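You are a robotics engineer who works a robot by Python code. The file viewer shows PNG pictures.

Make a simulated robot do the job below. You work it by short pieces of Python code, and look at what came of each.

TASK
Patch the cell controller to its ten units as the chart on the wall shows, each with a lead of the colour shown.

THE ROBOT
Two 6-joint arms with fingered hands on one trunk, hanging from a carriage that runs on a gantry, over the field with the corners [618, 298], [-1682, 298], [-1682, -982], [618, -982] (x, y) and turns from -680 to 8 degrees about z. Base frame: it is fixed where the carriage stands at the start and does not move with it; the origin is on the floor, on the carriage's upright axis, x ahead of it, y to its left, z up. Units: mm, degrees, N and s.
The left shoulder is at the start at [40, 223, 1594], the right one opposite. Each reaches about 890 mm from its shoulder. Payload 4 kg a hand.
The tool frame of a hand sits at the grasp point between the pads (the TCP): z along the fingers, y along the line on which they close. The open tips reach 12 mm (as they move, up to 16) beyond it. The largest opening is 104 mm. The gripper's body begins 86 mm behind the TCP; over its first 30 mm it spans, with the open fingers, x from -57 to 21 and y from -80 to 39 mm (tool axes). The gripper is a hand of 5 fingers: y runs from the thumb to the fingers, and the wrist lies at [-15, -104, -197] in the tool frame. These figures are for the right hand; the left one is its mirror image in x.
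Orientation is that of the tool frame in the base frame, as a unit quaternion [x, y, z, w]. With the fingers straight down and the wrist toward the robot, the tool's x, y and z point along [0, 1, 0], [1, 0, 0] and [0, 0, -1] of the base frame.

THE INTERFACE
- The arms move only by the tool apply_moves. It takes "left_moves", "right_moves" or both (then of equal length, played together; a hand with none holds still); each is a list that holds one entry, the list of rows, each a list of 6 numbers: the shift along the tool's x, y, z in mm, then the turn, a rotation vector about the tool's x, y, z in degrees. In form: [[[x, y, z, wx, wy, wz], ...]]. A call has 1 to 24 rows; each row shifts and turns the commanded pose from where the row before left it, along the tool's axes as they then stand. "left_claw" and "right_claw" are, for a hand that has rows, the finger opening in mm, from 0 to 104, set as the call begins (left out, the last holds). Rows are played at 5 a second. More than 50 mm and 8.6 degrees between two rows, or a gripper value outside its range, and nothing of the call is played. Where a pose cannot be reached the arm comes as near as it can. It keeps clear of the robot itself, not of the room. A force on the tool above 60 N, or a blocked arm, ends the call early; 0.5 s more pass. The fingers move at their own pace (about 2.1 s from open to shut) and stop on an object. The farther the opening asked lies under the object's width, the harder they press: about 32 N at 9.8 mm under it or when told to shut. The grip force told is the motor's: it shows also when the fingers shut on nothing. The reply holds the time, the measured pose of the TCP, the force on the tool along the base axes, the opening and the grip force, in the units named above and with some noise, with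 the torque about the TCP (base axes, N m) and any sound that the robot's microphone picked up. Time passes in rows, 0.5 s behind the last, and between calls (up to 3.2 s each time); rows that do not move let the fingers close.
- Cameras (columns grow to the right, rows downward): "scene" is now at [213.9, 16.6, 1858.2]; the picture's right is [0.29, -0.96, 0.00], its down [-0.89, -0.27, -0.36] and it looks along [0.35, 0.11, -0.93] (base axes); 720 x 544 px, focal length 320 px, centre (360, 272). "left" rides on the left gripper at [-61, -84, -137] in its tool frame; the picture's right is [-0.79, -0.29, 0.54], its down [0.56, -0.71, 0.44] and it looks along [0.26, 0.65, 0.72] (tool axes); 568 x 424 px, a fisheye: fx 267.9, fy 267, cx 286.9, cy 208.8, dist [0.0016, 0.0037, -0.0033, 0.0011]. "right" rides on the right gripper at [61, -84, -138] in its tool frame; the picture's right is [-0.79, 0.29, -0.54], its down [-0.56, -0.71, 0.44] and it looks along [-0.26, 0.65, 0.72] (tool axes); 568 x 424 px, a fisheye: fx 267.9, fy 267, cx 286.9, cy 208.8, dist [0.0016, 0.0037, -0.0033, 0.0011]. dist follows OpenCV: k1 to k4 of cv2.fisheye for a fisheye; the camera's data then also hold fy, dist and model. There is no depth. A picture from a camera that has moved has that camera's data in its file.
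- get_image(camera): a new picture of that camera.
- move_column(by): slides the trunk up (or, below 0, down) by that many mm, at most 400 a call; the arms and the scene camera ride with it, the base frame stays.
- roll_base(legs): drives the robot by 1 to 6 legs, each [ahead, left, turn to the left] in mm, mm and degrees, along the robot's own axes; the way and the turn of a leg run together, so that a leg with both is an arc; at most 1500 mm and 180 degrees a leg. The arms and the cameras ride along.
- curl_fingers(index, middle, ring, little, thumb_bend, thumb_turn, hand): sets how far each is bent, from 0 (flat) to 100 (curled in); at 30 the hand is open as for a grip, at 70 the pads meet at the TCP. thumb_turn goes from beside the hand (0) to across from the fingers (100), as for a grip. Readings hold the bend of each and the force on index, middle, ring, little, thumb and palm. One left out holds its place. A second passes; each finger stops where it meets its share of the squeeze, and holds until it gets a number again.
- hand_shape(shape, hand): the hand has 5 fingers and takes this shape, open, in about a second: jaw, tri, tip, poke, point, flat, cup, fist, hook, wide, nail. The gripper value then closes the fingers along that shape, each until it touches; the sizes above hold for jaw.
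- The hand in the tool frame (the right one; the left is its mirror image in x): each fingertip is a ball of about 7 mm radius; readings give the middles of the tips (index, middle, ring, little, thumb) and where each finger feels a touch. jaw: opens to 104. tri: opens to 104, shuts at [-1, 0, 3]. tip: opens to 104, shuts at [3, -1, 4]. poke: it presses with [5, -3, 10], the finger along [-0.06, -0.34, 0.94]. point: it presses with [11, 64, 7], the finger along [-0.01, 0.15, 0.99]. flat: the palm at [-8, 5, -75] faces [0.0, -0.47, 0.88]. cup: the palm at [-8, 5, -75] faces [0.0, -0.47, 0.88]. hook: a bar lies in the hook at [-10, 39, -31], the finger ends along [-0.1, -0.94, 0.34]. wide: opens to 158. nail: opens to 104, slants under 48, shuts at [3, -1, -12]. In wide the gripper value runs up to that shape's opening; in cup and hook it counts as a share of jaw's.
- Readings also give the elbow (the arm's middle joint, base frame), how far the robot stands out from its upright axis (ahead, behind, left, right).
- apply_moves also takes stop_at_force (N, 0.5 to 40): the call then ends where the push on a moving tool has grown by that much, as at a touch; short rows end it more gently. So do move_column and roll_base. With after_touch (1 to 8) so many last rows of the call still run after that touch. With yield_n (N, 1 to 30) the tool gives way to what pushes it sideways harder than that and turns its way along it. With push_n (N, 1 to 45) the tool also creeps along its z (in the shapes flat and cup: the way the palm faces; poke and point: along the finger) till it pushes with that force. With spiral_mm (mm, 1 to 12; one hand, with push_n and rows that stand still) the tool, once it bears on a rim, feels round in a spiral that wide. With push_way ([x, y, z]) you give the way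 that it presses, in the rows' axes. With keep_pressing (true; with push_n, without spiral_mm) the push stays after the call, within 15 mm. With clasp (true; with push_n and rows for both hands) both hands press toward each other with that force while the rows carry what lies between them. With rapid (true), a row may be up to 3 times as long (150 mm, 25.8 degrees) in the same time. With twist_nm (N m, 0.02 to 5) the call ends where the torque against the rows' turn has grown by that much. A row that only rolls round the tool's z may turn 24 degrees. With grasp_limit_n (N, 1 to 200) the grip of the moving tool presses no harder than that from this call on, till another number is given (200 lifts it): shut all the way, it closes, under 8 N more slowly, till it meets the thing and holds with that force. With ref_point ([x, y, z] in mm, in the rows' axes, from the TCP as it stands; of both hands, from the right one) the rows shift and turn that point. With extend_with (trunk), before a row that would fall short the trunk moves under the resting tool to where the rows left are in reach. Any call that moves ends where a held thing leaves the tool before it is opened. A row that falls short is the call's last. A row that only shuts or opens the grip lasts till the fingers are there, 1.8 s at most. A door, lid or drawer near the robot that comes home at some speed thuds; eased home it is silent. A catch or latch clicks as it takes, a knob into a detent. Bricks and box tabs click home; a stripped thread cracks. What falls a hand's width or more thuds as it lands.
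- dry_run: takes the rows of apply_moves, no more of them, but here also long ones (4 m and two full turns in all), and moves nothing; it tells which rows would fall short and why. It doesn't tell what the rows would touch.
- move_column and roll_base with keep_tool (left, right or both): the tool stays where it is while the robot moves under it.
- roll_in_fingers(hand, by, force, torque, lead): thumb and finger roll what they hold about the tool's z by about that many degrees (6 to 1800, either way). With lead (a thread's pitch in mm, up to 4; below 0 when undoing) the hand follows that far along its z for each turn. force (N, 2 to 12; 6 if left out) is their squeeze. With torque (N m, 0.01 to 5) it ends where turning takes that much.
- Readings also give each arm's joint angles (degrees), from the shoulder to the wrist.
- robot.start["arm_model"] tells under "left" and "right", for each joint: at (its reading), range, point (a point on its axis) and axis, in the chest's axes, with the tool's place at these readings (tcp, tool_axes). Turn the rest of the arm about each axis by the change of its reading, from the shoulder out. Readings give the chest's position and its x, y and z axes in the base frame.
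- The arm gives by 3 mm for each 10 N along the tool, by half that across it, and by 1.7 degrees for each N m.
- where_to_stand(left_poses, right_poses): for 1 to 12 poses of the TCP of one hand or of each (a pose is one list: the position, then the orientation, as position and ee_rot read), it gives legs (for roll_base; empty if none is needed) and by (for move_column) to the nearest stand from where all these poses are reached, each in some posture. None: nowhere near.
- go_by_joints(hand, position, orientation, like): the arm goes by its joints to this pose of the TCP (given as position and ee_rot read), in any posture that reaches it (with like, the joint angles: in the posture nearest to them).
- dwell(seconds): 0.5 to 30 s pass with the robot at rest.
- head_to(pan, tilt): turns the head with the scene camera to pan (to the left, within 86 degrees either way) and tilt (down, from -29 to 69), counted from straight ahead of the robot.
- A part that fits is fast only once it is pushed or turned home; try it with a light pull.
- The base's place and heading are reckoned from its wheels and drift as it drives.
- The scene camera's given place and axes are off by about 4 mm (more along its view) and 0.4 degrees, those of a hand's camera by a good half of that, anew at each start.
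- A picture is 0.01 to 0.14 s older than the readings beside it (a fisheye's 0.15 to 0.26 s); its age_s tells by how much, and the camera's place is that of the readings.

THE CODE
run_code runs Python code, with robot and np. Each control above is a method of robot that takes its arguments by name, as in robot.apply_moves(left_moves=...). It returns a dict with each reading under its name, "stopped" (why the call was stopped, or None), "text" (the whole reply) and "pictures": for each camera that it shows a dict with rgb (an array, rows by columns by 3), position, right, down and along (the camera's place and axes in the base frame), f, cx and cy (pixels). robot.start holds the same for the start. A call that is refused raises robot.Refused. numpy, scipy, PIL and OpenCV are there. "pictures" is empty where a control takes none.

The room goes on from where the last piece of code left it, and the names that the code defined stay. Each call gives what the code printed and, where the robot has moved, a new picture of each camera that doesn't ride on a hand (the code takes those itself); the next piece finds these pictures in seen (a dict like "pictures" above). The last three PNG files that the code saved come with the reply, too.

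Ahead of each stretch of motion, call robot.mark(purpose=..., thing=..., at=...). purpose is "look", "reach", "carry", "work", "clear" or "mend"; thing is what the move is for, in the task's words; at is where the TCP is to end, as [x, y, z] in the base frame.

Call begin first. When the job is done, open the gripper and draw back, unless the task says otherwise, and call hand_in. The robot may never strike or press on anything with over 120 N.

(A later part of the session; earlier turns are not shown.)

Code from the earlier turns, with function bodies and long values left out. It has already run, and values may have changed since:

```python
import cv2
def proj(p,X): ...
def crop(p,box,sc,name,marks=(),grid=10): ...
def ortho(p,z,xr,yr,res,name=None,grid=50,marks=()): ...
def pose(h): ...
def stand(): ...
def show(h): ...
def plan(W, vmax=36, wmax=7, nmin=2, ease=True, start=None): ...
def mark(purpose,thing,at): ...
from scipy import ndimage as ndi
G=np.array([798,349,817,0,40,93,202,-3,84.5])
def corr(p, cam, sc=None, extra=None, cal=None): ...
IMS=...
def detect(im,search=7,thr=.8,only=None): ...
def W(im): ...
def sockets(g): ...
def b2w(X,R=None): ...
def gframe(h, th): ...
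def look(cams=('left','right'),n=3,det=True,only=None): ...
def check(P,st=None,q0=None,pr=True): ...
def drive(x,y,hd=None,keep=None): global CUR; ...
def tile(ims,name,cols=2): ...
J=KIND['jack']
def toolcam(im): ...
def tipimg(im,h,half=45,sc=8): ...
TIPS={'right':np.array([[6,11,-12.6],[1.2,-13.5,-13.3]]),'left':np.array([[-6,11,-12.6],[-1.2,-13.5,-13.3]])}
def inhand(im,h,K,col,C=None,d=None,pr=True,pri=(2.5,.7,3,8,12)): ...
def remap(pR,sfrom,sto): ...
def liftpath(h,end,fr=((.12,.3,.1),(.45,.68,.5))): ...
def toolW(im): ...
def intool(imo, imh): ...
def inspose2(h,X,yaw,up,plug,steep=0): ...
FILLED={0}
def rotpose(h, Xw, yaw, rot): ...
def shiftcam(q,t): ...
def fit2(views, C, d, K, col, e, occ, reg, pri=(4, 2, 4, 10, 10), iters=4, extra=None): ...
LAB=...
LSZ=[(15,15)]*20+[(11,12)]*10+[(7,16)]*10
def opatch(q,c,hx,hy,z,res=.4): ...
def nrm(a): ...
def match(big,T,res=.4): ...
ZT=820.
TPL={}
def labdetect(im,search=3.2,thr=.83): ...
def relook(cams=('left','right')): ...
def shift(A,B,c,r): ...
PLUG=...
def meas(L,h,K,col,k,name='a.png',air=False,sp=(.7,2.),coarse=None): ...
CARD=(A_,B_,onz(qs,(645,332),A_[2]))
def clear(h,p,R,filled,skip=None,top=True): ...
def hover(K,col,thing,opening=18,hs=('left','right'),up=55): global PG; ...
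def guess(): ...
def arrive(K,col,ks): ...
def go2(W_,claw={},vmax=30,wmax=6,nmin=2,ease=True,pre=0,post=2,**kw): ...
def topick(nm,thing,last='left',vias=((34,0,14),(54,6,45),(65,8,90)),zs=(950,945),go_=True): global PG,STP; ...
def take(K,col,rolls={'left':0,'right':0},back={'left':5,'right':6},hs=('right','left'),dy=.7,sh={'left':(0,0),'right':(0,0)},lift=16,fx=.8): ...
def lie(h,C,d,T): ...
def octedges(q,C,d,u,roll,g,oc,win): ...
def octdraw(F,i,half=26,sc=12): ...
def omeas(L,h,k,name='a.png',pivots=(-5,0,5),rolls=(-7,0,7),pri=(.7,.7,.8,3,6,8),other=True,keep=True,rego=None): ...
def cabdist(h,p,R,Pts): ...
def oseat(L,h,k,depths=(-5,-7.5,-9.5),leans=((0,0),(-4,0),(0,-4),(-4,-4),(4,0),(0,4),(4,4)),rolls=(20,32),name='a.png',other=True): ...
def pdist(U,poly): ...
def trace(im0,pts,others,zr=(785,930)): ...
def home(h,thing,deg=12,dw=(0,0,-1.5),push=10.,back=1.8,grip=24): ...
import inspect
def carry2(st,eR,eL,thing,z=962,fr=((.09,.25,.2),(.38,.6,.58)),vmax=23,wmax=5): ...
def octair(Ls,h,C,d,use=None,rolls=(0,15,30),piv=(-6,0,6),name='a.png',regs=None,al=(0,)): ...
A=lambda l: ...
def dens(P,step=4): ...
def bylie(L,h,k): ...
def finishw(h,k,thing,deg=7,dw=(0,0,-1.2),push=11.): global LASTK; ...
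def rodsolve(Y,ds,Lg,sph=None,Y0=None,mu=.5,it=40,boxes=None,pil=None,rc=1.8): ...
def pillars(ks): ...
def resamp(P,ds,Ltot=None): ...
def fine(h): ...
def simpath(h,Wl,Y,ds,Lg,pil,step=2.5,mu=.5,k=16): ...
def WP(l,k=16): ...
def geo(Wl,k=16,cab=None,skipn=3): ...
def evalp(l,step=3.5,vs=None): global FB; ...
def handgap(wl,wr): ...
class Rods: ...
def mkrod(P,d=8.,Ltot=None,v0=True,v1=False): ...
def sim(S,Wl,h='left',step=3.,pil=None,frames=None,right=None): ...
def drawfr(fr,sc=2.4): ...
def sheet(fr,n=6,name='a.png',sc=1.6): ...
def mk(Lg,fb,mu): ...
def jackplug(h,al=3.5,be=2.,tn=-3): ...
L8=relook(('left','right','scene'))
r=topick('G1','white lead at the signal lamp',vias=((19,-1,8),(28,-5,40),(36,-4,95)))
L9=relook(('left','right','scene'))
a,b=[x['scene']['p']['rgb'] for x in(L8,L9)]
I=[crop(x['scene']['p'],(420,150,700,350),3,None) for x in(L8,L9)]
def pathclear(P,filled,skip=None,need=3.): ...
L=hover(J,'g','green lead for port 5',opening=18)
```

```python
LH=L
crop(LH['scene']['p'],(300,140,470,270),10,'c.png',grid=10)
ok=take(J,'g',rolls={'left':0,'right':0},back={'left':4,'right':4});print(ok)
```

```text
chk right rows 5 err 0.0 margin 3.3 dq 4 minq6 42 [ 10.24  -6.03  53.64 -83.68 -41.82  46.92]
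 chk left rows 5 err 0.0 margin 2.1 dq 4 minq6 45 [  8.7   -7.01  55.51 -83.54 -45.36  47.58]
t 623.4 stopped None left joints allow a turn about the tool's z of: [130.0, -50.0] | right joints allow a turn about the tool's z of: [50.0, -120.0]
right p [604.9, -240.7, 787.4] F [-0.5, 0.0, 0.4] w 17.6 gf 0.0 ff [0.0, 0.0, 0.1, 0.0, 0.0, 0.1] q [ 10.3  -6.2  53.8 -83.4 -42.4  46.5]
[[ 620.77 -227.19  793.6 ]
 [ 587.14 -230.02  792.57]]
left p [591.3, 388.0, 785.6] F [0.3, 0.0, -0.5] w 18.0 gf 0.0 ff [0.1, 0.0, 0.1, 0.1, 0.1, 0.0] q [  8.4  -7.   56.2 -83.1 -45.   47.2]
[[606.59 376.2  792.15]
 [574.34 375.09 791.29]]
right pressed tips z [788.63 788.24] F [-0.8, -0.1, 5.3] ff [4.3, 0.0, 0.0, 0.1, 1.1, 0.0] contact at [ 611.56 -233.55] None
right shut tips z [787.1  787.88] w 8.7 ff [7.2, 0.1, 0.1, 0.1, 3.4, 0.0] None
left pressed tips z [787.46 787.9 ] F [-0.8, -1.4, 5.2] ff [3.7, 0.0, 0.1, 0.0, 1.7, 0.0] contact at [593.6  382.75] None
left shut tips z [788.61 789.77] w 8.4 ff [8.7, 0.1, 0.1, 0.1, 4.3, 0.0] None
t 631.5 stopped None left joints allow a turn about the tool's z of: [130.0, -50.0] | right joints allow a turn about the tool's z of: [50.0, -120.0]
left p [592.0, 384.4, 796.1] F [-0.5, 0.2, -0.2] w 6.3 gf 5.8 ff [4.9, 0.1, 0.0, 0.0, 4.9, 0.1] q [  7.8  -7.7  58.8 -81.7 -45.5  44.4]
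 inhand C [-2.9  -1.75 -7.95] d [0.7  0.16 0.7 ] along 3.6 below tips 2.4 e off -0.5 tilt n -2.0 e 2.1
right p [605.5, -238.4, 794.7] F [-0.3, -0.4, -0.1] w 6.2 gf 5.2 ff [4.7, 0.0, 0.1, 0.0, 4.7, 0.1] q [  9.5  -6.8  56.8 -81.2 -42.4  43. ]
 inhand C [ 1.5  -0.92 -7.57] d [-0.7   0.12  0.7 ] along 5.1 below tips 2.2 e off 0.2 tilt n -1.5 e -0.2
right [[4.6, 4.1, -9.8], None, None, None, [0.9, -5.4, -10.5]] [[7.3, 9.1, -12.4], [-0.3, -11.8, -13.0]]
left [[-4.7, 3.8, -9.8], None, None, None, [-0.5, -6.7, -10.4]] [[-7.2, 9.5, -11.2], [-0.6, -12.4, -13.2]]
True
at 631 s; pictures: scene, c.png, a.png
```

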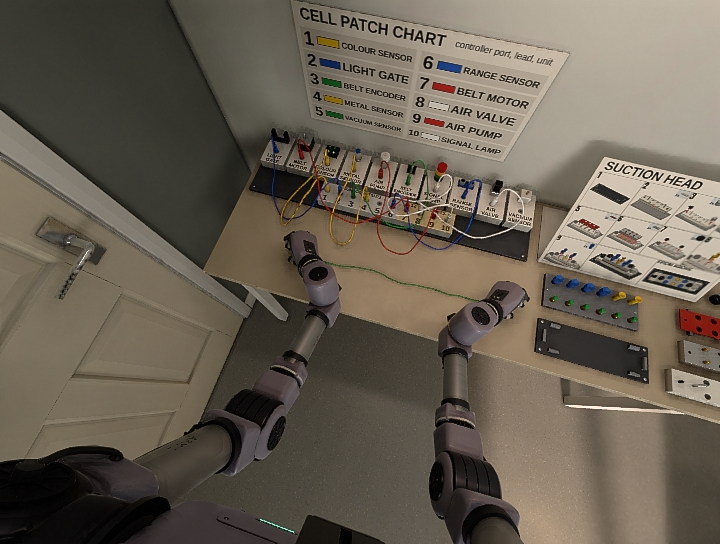

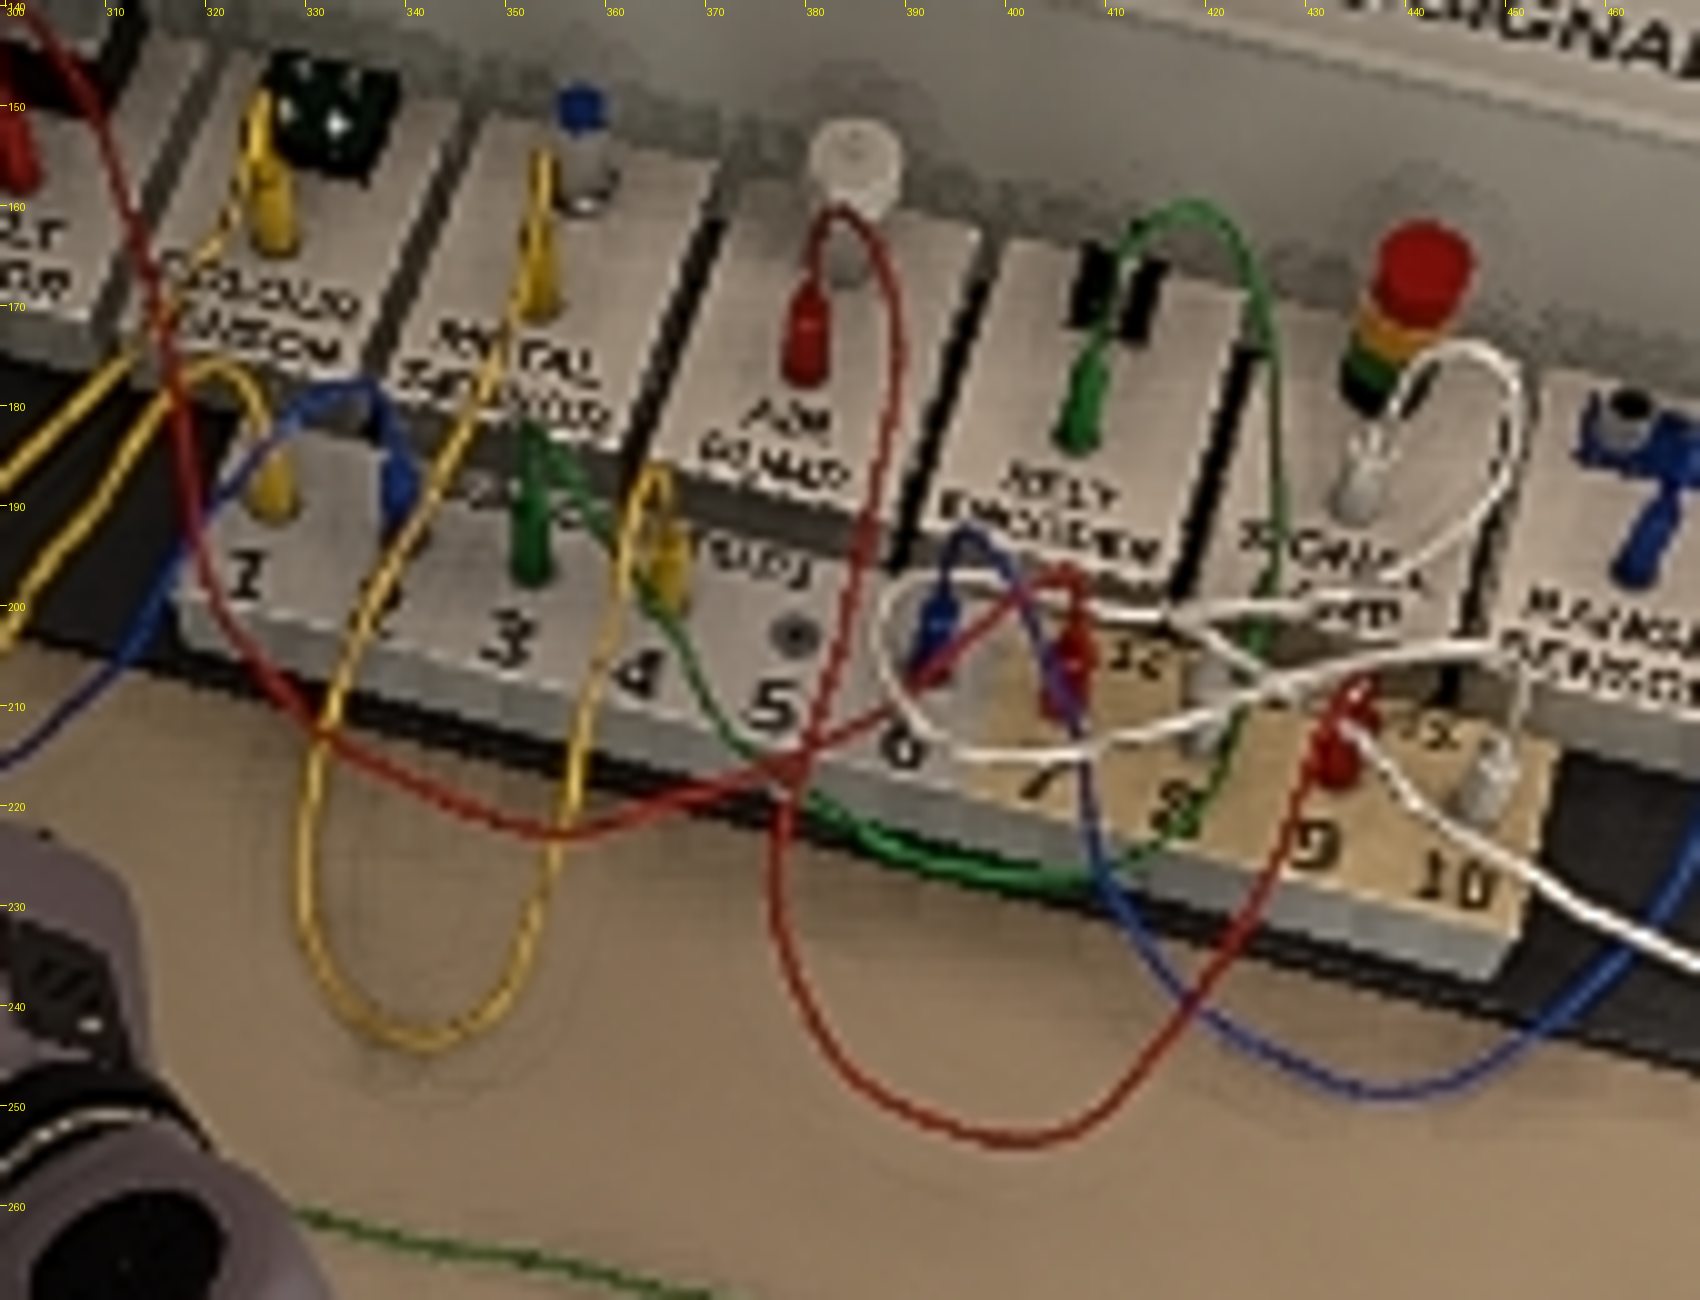

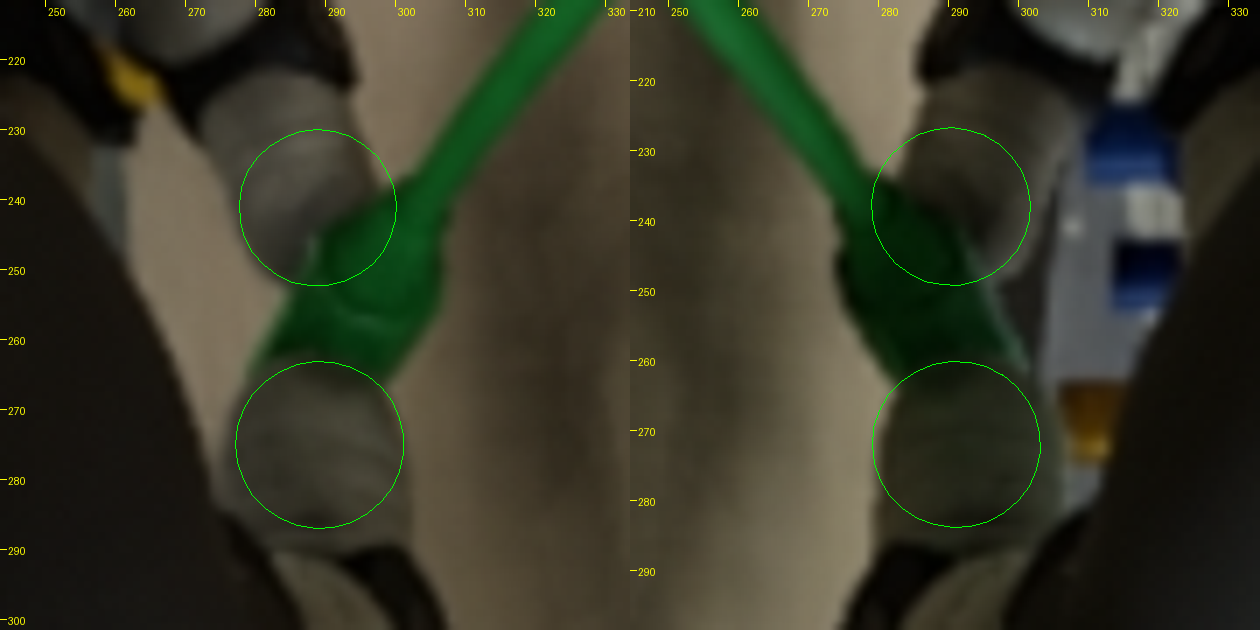

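```python
KK=J;guess();z=stand()[2];X=sockets(G)
def endsW(h,p,R):
    pw,Rw=b2w(p,R);t_,d_=PLUG[h];return pw+Rw@(t_-54*d_),Rw@d_,pw+Rw@TIPS[h].mean(0),Rw@gframe(h,46)[2]
def sim2(paths,Lg=110,S=None,obst=None):
    log=[]
    for (pl_,Rl),(pr_,Rr_) in zip(zip(*paths['left']),zip(*paths['right'])):
        a=endsW('left',pl_,Rl);b=endsW('right',pr_,Rr_)
        if S is None:
            n=73;Y=np.linspace(a[0]+8*a[1],b[0]+8*b[1],n);Y[:,0]-=3*np.sin(np.linspace(0,np.pi,n));Y[2:-2,2]=np.maximum(Y[2:-2,2]-14*np.sin(np.linspace(0,np.pi,n))[2:-2],782.);S=Rods([Y,A([[0,0,i*8.] for i in range(6)])],Lg,None,.4);S.Y=np.ascontiguousarray(S.Y);S.ds[:n]=8.;S.dsr[0]=8.
        n=S.n[0];Y0=S.Y.copy();S.Y[0]=a[0]+8*a[1];S.Y[1]=a[0];S.Y[n-1]=b[0]+8*b[1];S.Y[n-2]=b[0]
        S.Y[2:10]+=(S.Y[1]-Y0[1])*np.linspace(1,.1,8)[:,None];S.Y[n-10:n-2]+=(S.Y[n-2]-Y0[n-2])*np.linspace(.1,1,8)[:,None]
        S.F[2:n-2,0]=-.3
        S.solve(Y0,(np.zeros((1,3)),np.ones(1),np.zeros((1,3)),np.zeros(1,bool)),it=40)
        Ml=np.cross(S.Y[:2]-a[2],-S.g[:2]).sum(0)@a[3];Mr=np.cross(S.Y[n-2:n]-b[2],-S.g[n-2:n]).sum(0)@b[3]
        log.append([Ml/S.EI*1e3,Mr/S.EI*1e3,np.linalg.norm(a[0]-b[0]),S.Y[:n,2].min(),S.Y[:n,0].min(),S.Y[n//2,2]])
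    return A(log),S
def liftW(st,ER,EL,z_=965,fr=((.09,.25,.2),(.38,.6,.58))):
    Wp={}
    for h,E in(('right',ER),('left',EL)):
        p,R=remap(E,st,stand());p=p.copy();p[2]+=z_-(p+R@TIPS[h].mean(0))[2];Wp[h]=liftpath(h,(p,R),fr)
    return Wp
for nm,st,ER,EL in(('usual',(142,18,z,0),rotpose('right',(795,-17,962),6,0),rotpose('left',(795,153,962),20,0)),
  ('y140',(192,-5,z,7.3),rotpose('right',(850,-200,965),-66,0),rotpose('left',(795,140,965),0,0)),
  ('y170',(192,-5,z,7.3),rotpose('right',(850,-200,965),-66,0),rotpose('left',(795,170,965),12,0))):
    Wp=liftW(st,ER,EL);P=plan(Wp,4,1.5,ease=False);lg,S=sim2(P);print(nm);print(np.round(lg[np.linspace(0,len(lg)-1,12).astype(int)]).astype(int).T);check(plan(Wp,23,5))
```

```text
code300:35: RuntimeWarning: invalid value encountered in divide
  if len(j): s.cf=con(np.c_[sa[j],sa[j]+1],np.c_[1-tt_[j],tt_[j]],pe[j],dd[j]/nd[j,None],mv[sb[j]]);s.cj=sb[j];s.cp=(a+tt_[:,None]*u)[j]
usual
[[  5  11  14  18  23  26  27  27  25  -4  -8 -13]
 [ -5 -10 -12 -15 -20 -24 -24 -20  -8  -5  -2   2]
 [557 534 506 474 438 403 367 330 292 252 211 161]
 [782 782 782 782 782 782 797 820 854 937 952 957]
 [591 593 578 580 586 605 607 594 557 514 521 533]
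 [782 782 782 782 782 782 797 820 855 937 952 957]]
 chk right rows 22 err 0.0 margin 1.4 dq 9 minq6 42 [ 31.06 -12.98  72.34  20.7  -64.8   21.12]
 chk left rows 22 err 0.0 margin 1.3 dq 7 minq6 45 [ 22.26  -9.74  83.97   4.8  -58.2   45.6 ]
y140
[[  5  11  16  23  24  25  25  24  22  16  10   6]
 [ -5 -11 -15 -20 -21 -21 -21 -22 -22 -22 -21 -20]
 [557 546 534 520 503 485 466 445 422 397 369 338]
 [782 782 782 785 799 814 828 845 871 913 948 973]
 [591 591 591 605 612 621 629 639 649 660 671 683]
 [782 782 782 785 799 814 828 845 871 913 948 973]]
 chk right rows 25 err 0.0 margin 2.1 dq 4 minq6 43 [ 17.63  -9.43  81.87 -41.64 -60.65 107.3 ]
 chk left rows 25 err 0.0 margin 0.9 dq 7 minq6 45 [ 24.6   -9.85  83.75  24.15 -70.85  20.24]
y170
[[  5  11  17  22  24  24  24  24  23  20  16  12]
 [ -5 -11 -15 -20 -20 -21 -21 -21 -21 -21 -20 -20]
 [557 549 538 526 515 500 484 465 447 423 397 368]
 [782 782 782 788 801 816 832 850 871 907 945 975]
 [591 592 593 606 613 621 630 640 650 662 674 688]
 [782 782 782 788 801 816 832 850 871 907 945 975]]
 chk right rows 25 err 0.0 margin 2.1 dq 4 minq6 43 [ 17.63  -9.43  81.87 -41.64 -60.65 107.3 ]
 chk left rows 25 err 0.0 margin 1.1 dq 7 minq6 45 [ 20.9   -9.98  88.17  16.34 -66.11  30.48]
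at 631 s; pictures: none, as the robot has not moved
```

```python
st1=(192,-5,z,7.3);ER=rotpose('right',(848,-198,965),-66,0);EL=rotpose('left',(795,140,965),0,0)
Wp=liftW(st1,ER,EL);pathclear(plan(Wp,23,5),FILLED,need=10)
s0=np.array(stand());print([[clear(h,*remap(Wp[h][-1],stand(),tuple(s0+s*(np.array(st1)-s0))),FILLED)[0] for s in(0,.5,1)] for h in Wp])
mark('carry','green lead to the vacuum sensor',inspose2('right',X[19],-72,6,PLUG['right'])[0])
r=go2(Wp,vmax=21,wmax=5,post=2);show('left');show('right')
LA=look(('left','right'),det=False)
I=[]
for h in('left','right'): inhand(LA[h],h,J,'g');I.append(tipimg(LA[h],h,45,7))
tile(I,'a.png');tile([crop(LA[c]['p'],(0,0,568,424),1.7,None,grid=50) for c in('left','right')],'b.png')
```

```text
clear right ('trays', (47.6, 't2'), 1)
 clear left ('ctrl', (107.8, 'i1'), 3)
[[('trays', (133.8, 'l1')), ('card', (92.8, 'i1')), ('card', (42.1, 'i1'))], [('plug3', (123.8, 'l1')), ('plug3', (95.9, 'l1')), ('plug3', (89.4, 'l1'))]]
 chk right rows 25 err 0.0 margin 1.8 dq 4 minq6 43 [ 17.34  -9.78  82.21 -41.98 -60.7  107.26]
 chk left rows 25 err 0.0 margin 0.9 dq 7 minq6 45 [ 24.6   -9.85  83.75  24.15 -70.85  20.24]
t 634.9 stopped None left joints allow a turn about the tool's z of: [130.0, -10.0] | right joints allow a turn about the tool's z of: [110.0, -220.0]
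t 637.8 stopped None left joints allow a turn about the tool's z of: [80.0, -20.0] | right joints allow a turn about the tool's z of: [80.0, -60.0]
left p [685.0, 132.4, 951.6] F [0.0, -0.2, -1.2] w 6.2 gf 4.9 ff [4.3, 0.0, 0.0, 0.1, 4.5, 0.1] q [ 24.8 -10.2  83.4  23.3 -70.5  20.4]
right p [695.0, -200.3, 954.0] F [-0.6, 0.5, -0.3] w 6.6 gf 6.1 ff [4.5, 0.0, 0.1, 0.0, 4.6, 0.0] q [ 17.4  -9.9  82.4 -42.3 -61.  107.2]
 inhand C [-2.5  -2.27 -7.11] d [0.77 0.16 0.62] along 4.3 below tips 3.4 e off -0.2 tilt n -7.6 e 1.7
 inhand C [ 2.47 -1.34 -8.3 ] d [-0.71  0.23  0.67] along 3.6 below tips 2.3 e off -0.7 tilt n -3.9 e 6.5
at 638 s; pictures: scene, a.png, b.png
```

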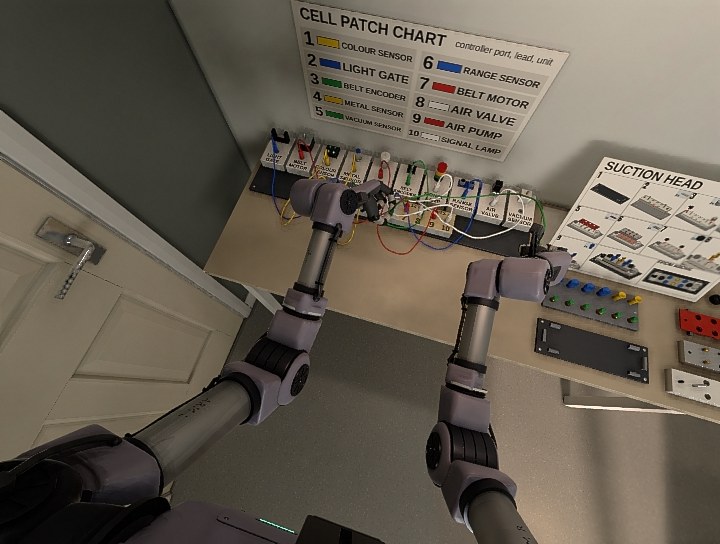

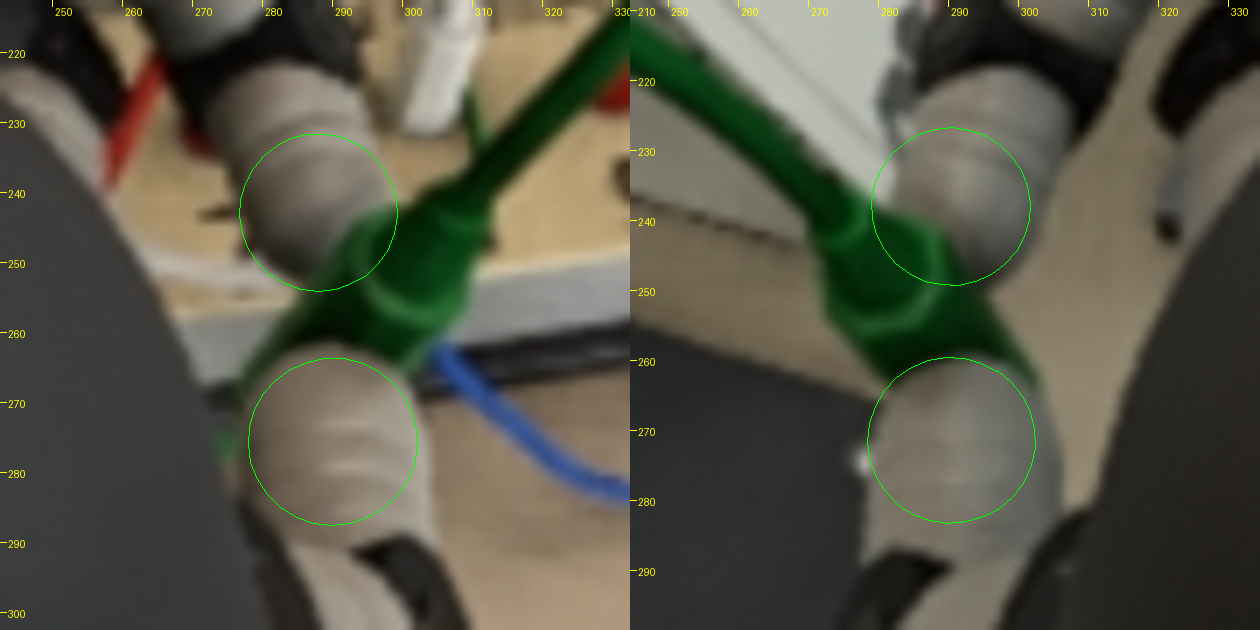

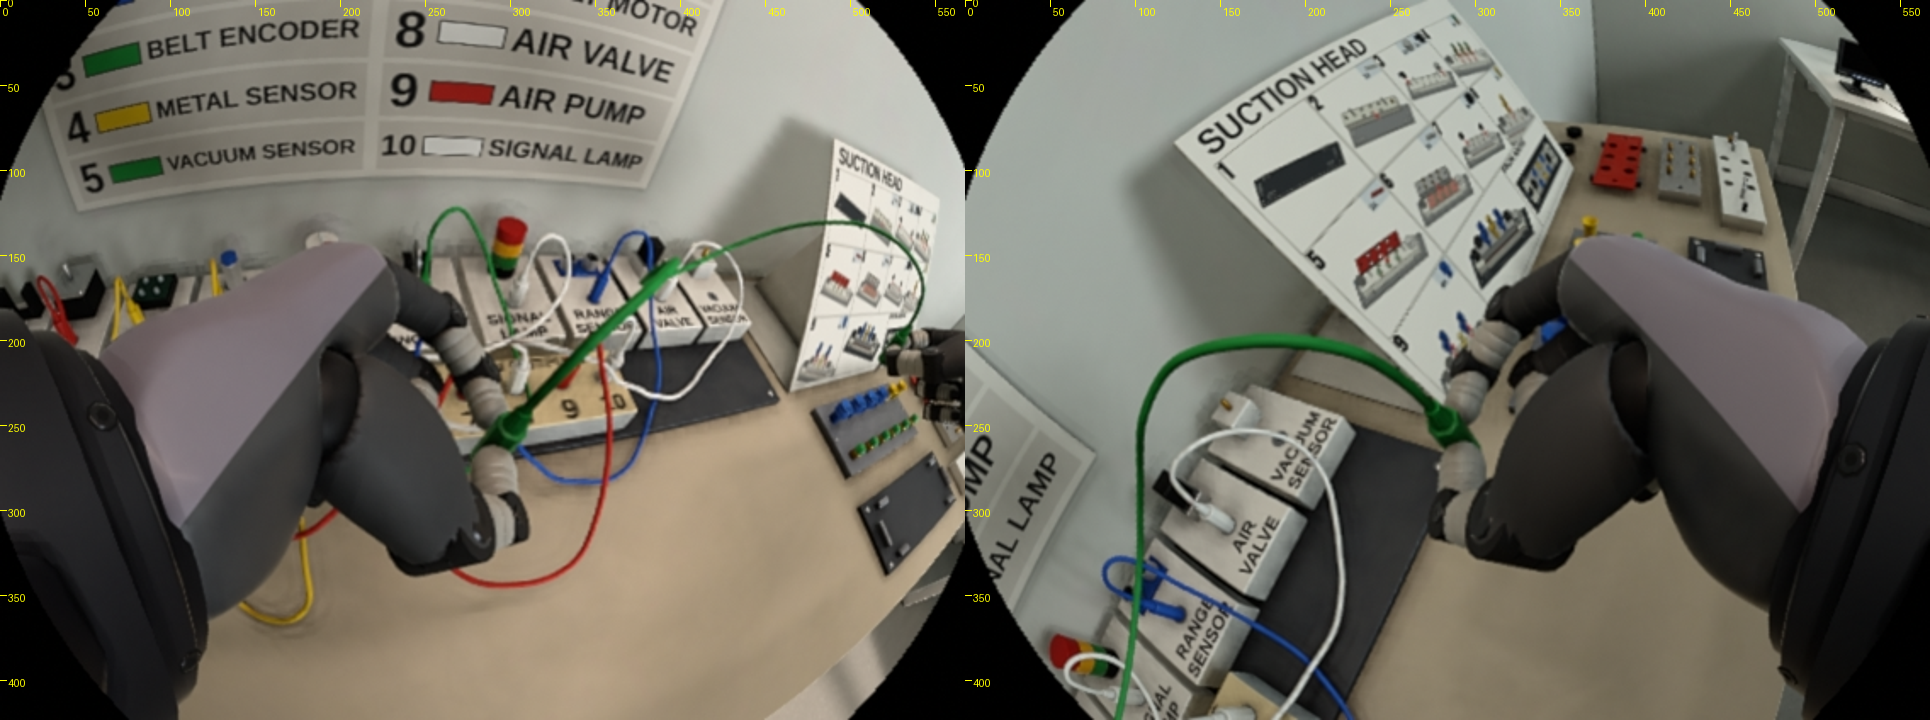

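```python
drive(192,-5,7.3)
L=arrive(J,'g',(4,19));LB=L
print(clear('right',*pose('right'),FILLED)[:2])
```

```text
t 640.0 stopped None 
stand [ 193.6    -3.   1355.3     7.41]
[(1, 7, 0.34, [-0.15, 0.04, 0.06]), (0, 0, 0.0, [0.0, 0.0, 0.0]), (1, 0, 0.21, [0.11, 0.07, 0.0])]
left p [797.8, 135.3, 950.3] F [-0.7, -0.4, 0.5] w 6.2 gf 5.3 ff [4.3, 0.0, 0.1, 0.0, 4.6, 0.1] q [ 24.7 -10.1  83.4  23.4 -70.5  20.4]
Traceback (most recent call last):
  File "code145", line 5, in arrive
    if k is not None: meas(L,h,K,col,k,None,air=True);meas(L,h,K,col,k,None,air=True,coarse=False);I+=LASTI[h]
                      ~~~~^^^^^^^^^^^^^^^^^^^^^^^^^^^
  File "code124", line 13, in meas
    if (air if coarse is None else coarse) and col!='w': C,d=fitplug([toolcam(L[h]),vo],C,d,K,col,mode=e,pri=(4,1.5,3,14,14),occ=oc,pr=False);oc[1]=tipocc3(vo,T,C,d)
                                                             ~~~~~~~^^^^^^^^^^^^^^^^^^^^^^^^^^^^^^^^^^^^^^^^^^^^^^^^^^^^^^^^^^^^^^^^^^^^^^^^^
  File "code34", line 15, in fitplug
    if occ and occ[vi] is not None: ok&=~occ[vi](U)
                                         ~~~~~~~^^^
  File "code99", line 52, in oc
    Rr=np.array([ray(q,u) for u in U]);Rr/=np.linalg.norm(Rr,axis=1)[:,None];w=C-q['position'];b=Rr@d
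                                           ~~~~~~~~~~~~~~^^^^^^^^^^^
numpy.exceptions.AxisError: axis 1 is out of bounds for array of dimension 1
at 640 s; pictures: scene
```

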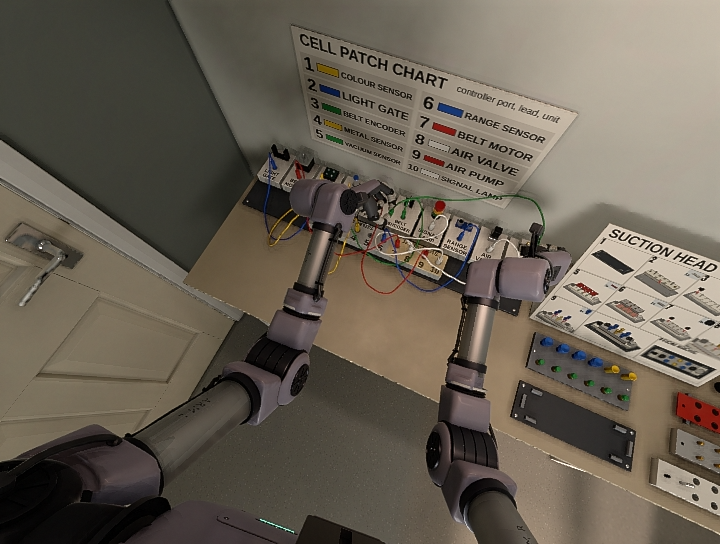

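```python
L=relook(('left','right','scene'));LB=L;show('right')
meas(L,'right',J,'g',19,None,air=True);meas(L,'right',J,'g',19,'a.png',air=True,coarse=False)
inhand(L['left'],'left',J,'g')
tile([crop(L[c]['p'],(0,0,568,424),1.7,None,grid=50) for c in('left','right')],'b.png')
print(clear('right',*pose('right'),FILLED)[:2],proj(W(L['right']),X[19]),proj(W(L['left']),X[19]))
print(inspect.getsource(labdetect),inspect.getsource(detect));print({k:np.round(v).tolist() for k,v in (LAB.items() if isinstance(LAB,dict) else enumerate(LAB))})
```

```text
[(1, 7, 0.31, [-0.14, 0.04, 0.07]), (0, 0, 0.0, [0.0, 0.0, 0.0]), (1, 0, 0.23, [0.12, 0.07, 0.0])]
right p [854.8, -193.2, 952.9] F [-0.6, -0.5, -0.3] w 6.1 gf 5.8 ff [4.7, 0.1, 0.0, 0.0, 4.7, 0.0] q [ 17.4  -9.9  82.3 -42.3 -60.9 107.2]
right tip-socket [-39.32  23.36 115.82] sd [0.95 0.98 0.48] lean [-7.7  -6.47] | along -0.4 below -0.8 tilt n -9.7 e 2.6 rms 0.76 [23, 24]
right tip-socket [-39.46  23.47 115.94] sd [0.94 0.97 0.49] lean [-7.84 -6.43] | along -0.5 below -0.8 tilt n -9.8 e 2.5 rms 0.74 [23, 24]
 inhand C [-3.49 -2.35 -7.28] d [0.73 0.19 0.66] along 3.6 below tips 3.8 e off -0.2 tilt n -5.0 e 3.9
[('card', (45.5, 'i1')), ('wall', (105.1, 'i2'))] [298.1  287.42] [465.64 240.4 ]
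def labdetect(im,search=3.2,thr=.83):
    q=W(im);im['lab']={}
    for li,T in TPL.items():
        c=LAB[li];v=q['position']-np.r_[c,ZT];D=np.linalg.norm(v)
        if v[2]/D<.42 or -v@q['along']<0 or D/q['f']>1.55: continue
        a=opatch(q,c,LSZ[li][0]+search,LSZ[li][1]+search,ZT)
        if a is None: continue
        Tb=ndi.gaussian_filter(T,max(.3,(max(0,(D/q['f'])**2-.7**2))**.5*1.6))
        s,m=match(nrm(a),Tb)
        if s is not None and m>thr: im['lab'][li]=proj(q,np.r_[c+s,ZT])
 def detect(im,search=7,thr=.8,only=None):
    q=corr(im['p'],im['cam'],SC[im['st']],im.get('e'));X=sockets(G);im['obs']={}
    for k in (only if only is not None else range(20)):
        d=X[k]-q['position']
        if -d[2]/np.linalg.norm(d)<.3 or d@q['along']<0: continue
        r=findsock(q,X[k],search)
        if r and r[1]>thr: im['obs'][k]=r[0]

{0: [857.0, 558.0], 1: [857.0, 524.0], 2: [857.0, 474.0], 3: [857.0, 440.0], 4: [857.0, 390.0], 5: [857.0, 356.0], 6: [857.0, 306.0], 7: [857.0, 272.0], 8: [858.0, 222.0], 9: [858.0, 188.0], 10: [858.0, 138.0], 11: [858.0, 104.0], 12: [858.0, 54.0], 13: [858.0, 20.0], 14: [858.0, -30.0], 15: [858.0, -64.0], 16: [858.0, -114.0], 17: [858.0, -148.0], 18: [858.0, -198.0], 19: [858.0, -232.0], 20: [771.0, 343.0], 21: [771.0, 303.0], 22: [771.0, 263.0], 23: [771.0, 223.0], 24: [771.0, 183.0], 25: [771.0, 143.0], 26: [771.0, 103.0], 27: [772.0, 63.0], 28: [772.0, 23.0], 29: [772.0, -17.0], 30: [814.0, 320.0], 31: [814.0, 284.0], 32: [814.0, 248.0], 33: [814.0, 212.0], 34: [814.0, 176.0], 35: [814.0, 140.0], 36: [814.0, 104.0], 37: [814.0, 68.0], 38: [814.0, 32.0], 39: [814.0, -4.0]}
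at 640 s; pictures: a.png, b.png
```

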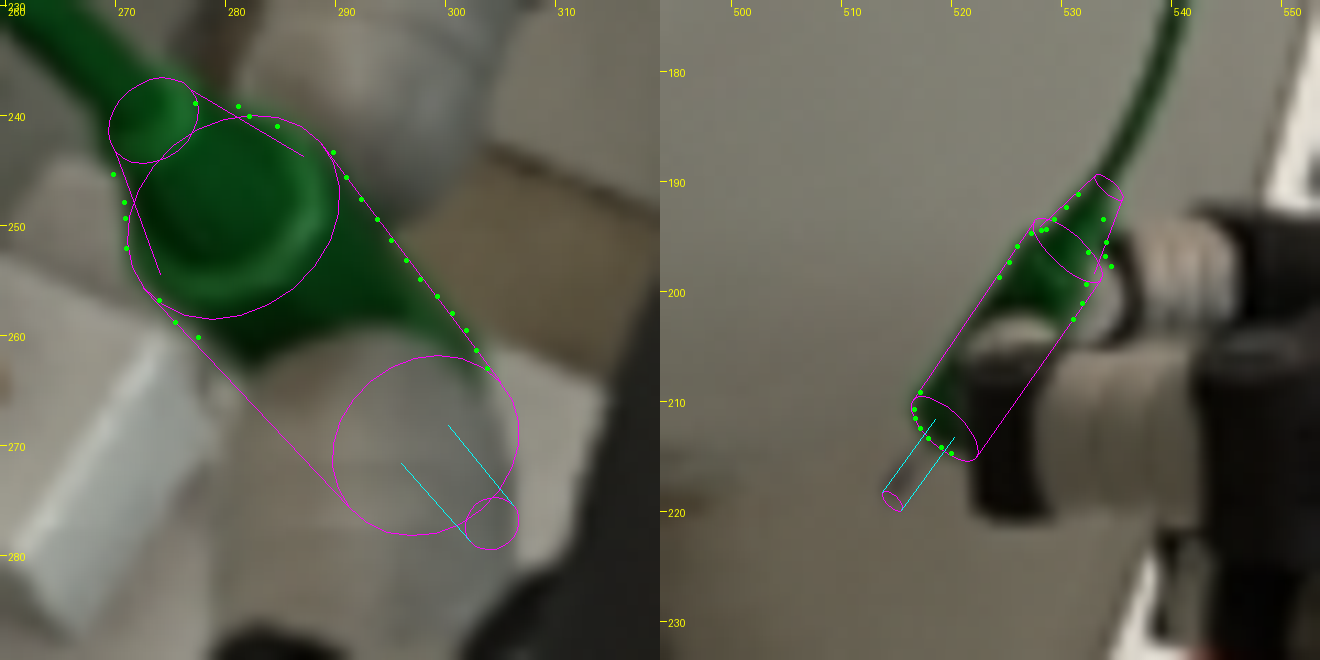

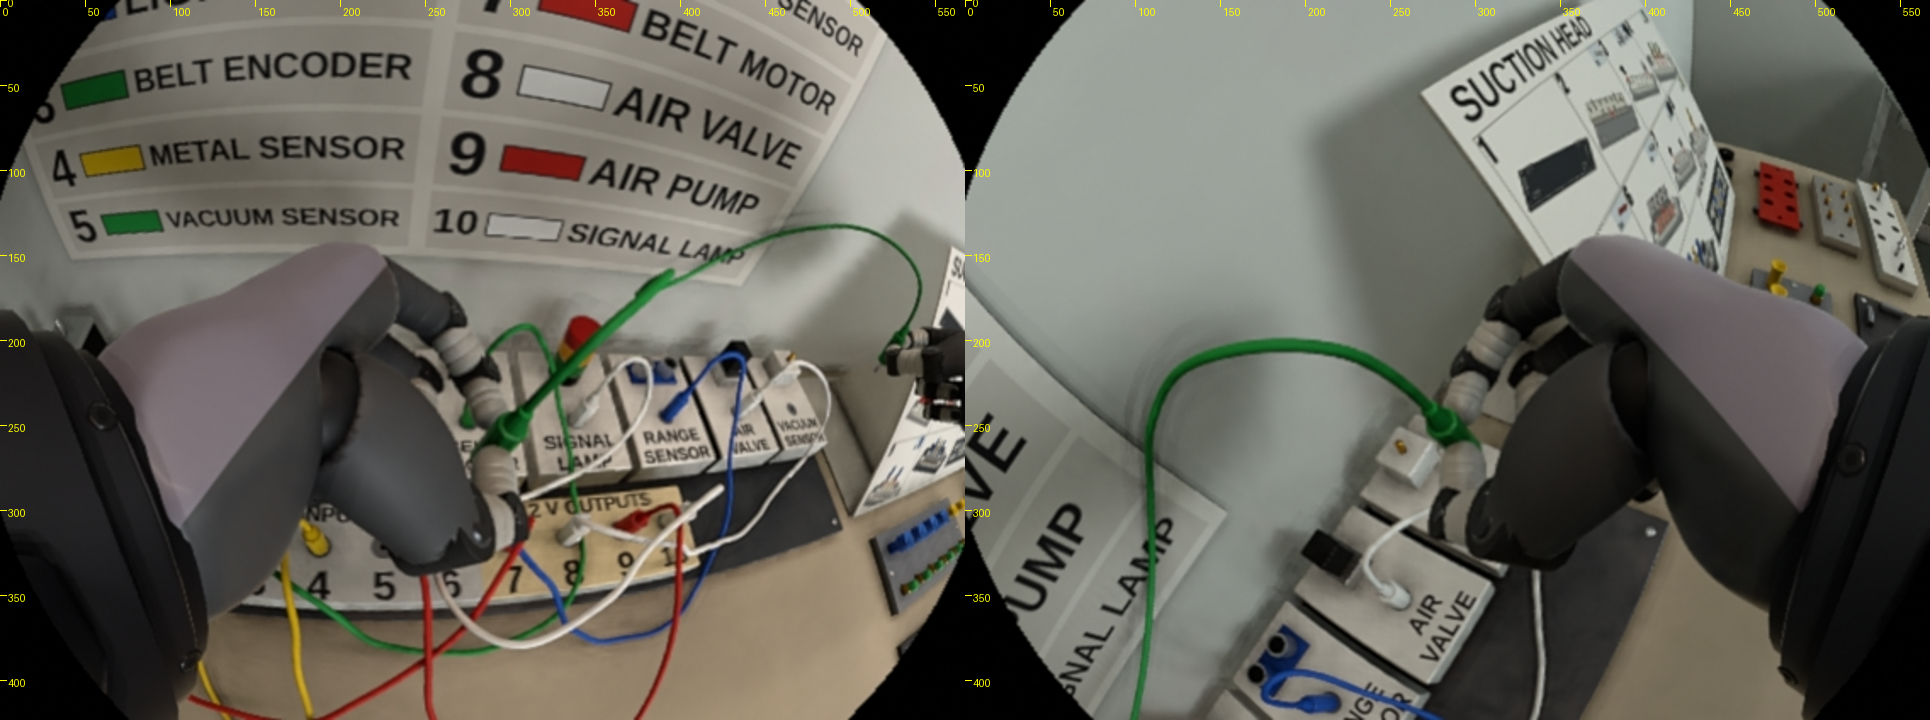

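```python
im=L['right'];q=W(im)
for li in (14,15,16,17,18,19):
    if li not in TPL: print(li,'no template');continue
    c=LAB[li];a=opatch(q,c,LSZ[li][0]+9,LSZ[li][1]+9,ZT)
    if a is None: print(li,'no patch');continue
    D_=np.linalg.norm(q['position']-np.r_[c,ZT]);s,m=match(nrm(a),ndi.gaussian_filter(TPL[li],max(.3,(max(0,(D_/q['f'])**2-.7**2))**.5*1.6)));print(li,s,m,D_)
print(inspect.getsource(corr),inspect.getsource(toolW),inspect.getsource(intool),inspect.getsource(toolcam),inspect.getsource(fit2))
ortho(q,820.3,(800,980),(-280,-20),.25,'a.png',marks=[X[k][:2] for k in(17,18,19)]+[LAB[k] for k in(14,15,16,17)])
ortho(W(LH['scene']),820.3,(800,980),(-280,-20),.25,'b.png',marks=[X[k][:2] for k in(17,18,19)]+[LAB[k] for k in(14,15,16,17)])
```

```text
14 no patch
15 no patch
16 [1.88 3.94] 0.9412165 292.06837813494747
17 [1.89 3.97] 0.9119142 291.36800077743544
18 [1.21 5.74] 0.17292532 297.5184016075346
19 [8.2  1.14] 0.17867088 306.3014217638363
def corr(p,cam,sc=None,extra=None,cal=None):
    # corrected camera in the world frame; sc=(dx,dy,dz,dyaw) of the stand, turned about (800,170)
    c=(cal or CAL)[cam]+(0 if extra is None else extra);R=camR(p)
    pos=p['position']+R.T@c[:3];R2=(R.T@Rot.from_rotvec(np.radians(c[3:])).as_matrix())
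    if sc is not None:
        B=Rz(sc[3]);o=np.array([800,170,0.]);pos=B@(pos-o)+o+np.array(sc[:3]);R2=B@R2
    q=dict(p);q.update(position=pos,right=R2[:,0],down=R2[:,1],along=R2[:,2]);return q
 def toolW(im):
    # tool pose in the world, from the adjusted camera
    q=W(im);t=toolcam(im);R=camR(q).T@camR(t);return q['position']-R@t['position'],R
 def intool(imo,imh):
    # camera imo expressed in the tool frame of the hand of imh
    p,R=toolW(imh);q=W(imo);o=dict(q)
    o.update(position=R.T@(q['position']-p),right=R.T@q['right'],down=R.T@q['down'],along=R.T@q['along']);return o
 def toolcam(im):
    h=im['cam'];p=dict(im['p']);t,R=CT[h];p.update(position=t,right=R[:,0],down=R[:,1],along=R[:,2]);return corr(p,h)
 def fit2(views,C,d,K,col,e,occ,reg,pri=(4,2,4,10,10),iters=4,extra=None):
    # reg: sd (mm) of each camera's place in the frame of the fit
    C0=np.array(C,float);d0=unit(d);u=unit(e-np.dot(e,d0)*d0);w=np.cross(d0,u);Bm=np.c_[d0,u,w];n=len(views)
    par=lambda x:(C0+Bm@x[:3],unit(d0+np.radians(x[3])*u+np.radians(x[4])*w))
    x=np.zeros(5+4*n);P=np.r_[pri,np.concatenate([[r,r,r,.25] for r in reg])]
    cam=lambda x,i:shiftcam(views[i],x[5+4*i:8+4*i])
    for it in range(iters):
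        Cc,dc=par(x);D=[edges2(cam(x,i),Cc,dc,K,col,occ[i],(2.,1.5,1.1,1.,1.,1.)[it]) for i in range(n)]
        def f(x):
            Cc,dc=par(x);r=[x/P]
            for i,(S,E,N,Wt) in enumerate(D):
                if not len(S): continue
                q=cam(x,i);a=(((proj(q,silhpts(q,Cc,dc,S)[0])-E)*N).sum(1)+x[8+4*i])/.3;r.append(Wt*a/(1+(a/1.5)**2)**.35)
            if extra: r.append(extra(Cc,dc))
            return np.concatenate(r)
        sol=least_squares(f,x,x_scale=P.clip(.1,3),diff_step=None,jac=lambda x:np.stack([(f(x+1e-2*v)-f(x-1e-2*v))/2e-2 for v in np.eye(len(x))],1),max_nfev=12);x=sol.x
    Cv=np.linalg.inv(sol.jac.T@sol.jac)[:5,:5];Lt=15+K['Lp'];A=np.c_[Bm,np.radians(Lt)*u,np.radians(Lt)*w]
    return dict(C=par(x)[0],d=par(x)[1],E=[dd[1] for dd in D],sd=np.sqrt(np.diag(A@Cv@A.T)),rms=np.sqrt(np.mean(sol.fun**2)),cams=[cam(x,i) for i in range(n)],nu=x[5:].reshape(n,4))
at 640 s; pictures: a.png, b.png
```

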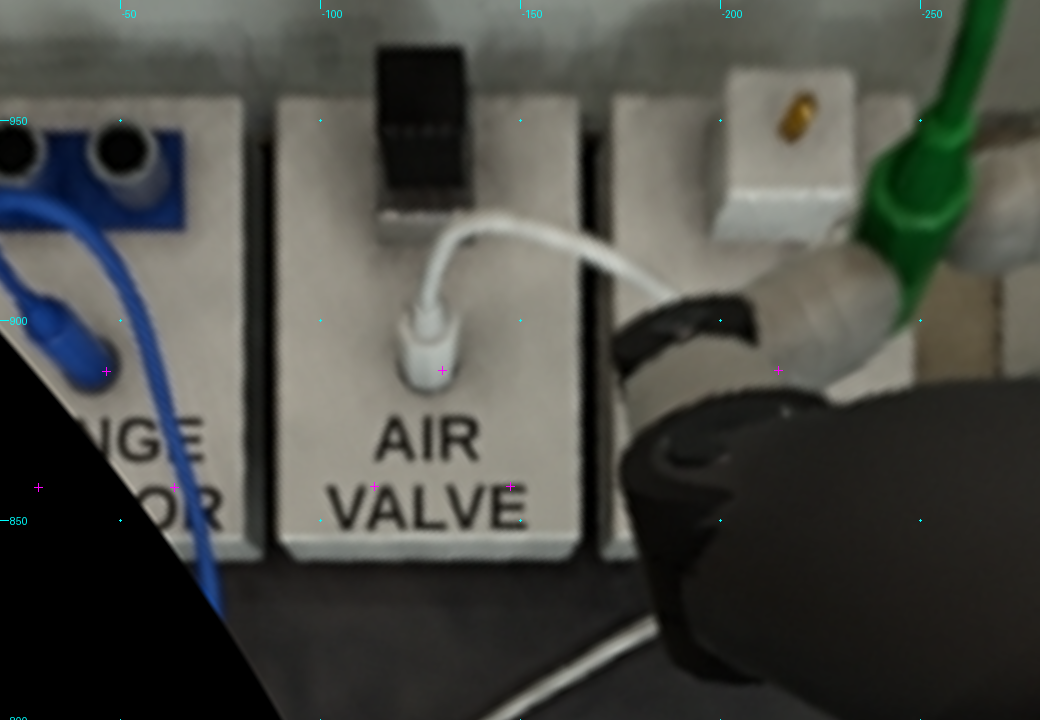

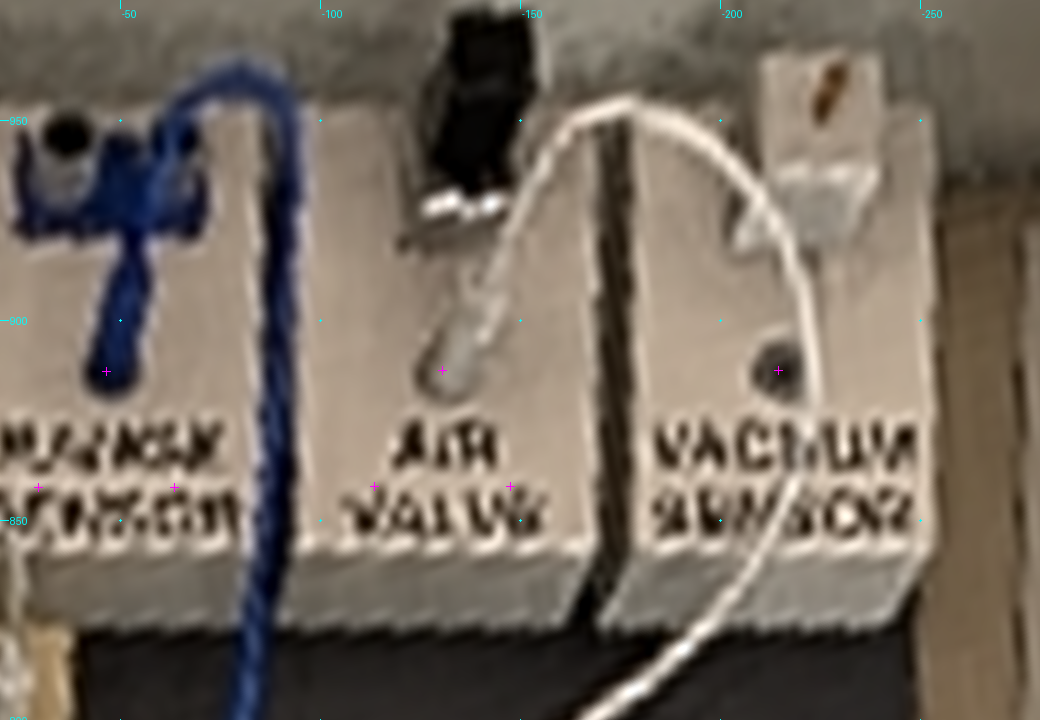

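```python
def edgepts(q,lines,win=5.,z=820.3):
    # lines: (axis of the normal, place, from, to, side on which the bright top lies)
    gimg=ndi.gaussian_filter(q['rgb'].astype(np.float32).mean(2),.5);out=[]
    for li,(ax,c,a,b,sg) in enumerate(lines):
        for s in np.arange(a,b+.1,6):
            t=np.arange(-win,win+.01,.2);P=np.zeros((5,len(t),3));P[...,ax]=c+t;P[...,1-ax]=s+np.linspace(-2,2,5)[:,None];P[...,2]=z;uv=proj(q,P.reshape(-1,3)).reshape(5,-1,2)
            if uv[...,0].min()<3 or uv[...,1].min()<3 or uv[...,0].max()>564 or uv[...,1].max()>420 or np.hypot(uv[...,0]-287,uv[...,1]-209).max()>295: continue
            v=cv2.remap(gimg,uv[...,0].astype(np.float32),uv[...,1].astype(np.float32),cv2.INTER_CUBIC).mean(0);g_=sg*np.gradient(ndi.gaussian_filter1d(v,2));j=g_.argmax()
            if 3<j<len(t)-4 and g_[j]>.8 and v[min(len(t)-1,max(0,j+8*sg))]>95:
                dj=.5*(g_[j-1]-g_[j+1])/(g_[j-1]-2*g_[j]+g_[j+1]);p=np.array([0,0,z]);p[ax]=c+t[j]+.2*dj;p[1-ax]=s;out.append((li,p,proj(q,p)))
    return out
EL_=[(0,954,-165,-148,-1),(0,954,-112,-96,-1),(0,954,-198,-182,-1),(0,954,-248,-238,-1),(1,-92.5,850,945,-1),(1,-168.5,850,945,1),(1,-176.5,850,945,-1),(1,-252.5,850,945,1),(1,-84.5,850,915,1)]
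refs=[im for im in IMS if im['cam']!='scene' and 19 in im['obs'] and len(im.get('lab',{}))>=2 and np.linalg.norm(im['p']['position']-X[19])<400 and im.get('rms',9)<.5]
print(len(refs))
for im in refs[::max(1,len(refs)//8)]:
    E=edgepts(W(im),EL_);print(im['cam'],np.round(W(im)['position']),[(round(float(np.median([p[EL_[i][0]] for l_,p,_ in E if l_==i])),1) if sum(l_==i for l_,_,_ in E)>1 else None) for i in range(len(EL_))])
E=edgepts(shiftcam(W(L['right']),np.array([-1.9,-3.95,0])),EL_); print('now',[(round(float(np.median([p[EL_[i][0]] for l_,p,_ in E if l_==i])),1) if sum(l_==i for l_,_,_ in E)>1 else None) for i in range(len(EL_))])
```

```text
11
right [ 681. -263. 1079.] [953.7, None, 954.0, 953.8, -93.4, -168.8, -177.3, -253.4, -85.5]
left [ 707. -148. 1089.] [953.5, 954.8, None, 957.2, -93.3, -169.0, -177.3, -252.1, None]
right [ 711. -414. 1097.] [953.3, None, 952.2, None, -93.8, -169.8, -177.6, -256.4, None]
right [ 711. -414. 1097.] [953.2, None, 951.4, None, -94.6, -169.6, -177.4, -256.4, None]
right [ 711. -414. 1097.] [953.7, None, 952.9, None, -93.9, -169.6, -177.4, -256.3, None]
right [ 712. -414. 1098.] [953.2, None, 952.5, None, -93.6, -169.5, -177.3, -255.2, None]
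right [729. -60. 995.] [955.1, 952.7, 953.6, None, None, -167.5, -176.0, -251.0, None]
right [729. -60. 995.] [955.0, 952.7, 953.5, None, None, -167.7, -176.2, -251.1, None]
right [728. -58. 988.] [954.1, 953.8, 953.8, 950.6, -93.3, -168.0, -176.4, -251.6, None]
left [ 748.  -27. 1101.] [953.5, 953.5, 954.1, 955.6, -93.6, -168.5, -177.0, -252.0, -84.8]
right [ 675. -363. 1077.] [953.5, 954.6, None, None, -94.6, -169.7, -177.7, -252.7, -87.2]
now [954.1, 953.6, 953.8, 954.2, -93.0, -169.0, -177.3, -252.2, -84.7]
at 640 s; pictures: none, as the robot has not moved
```

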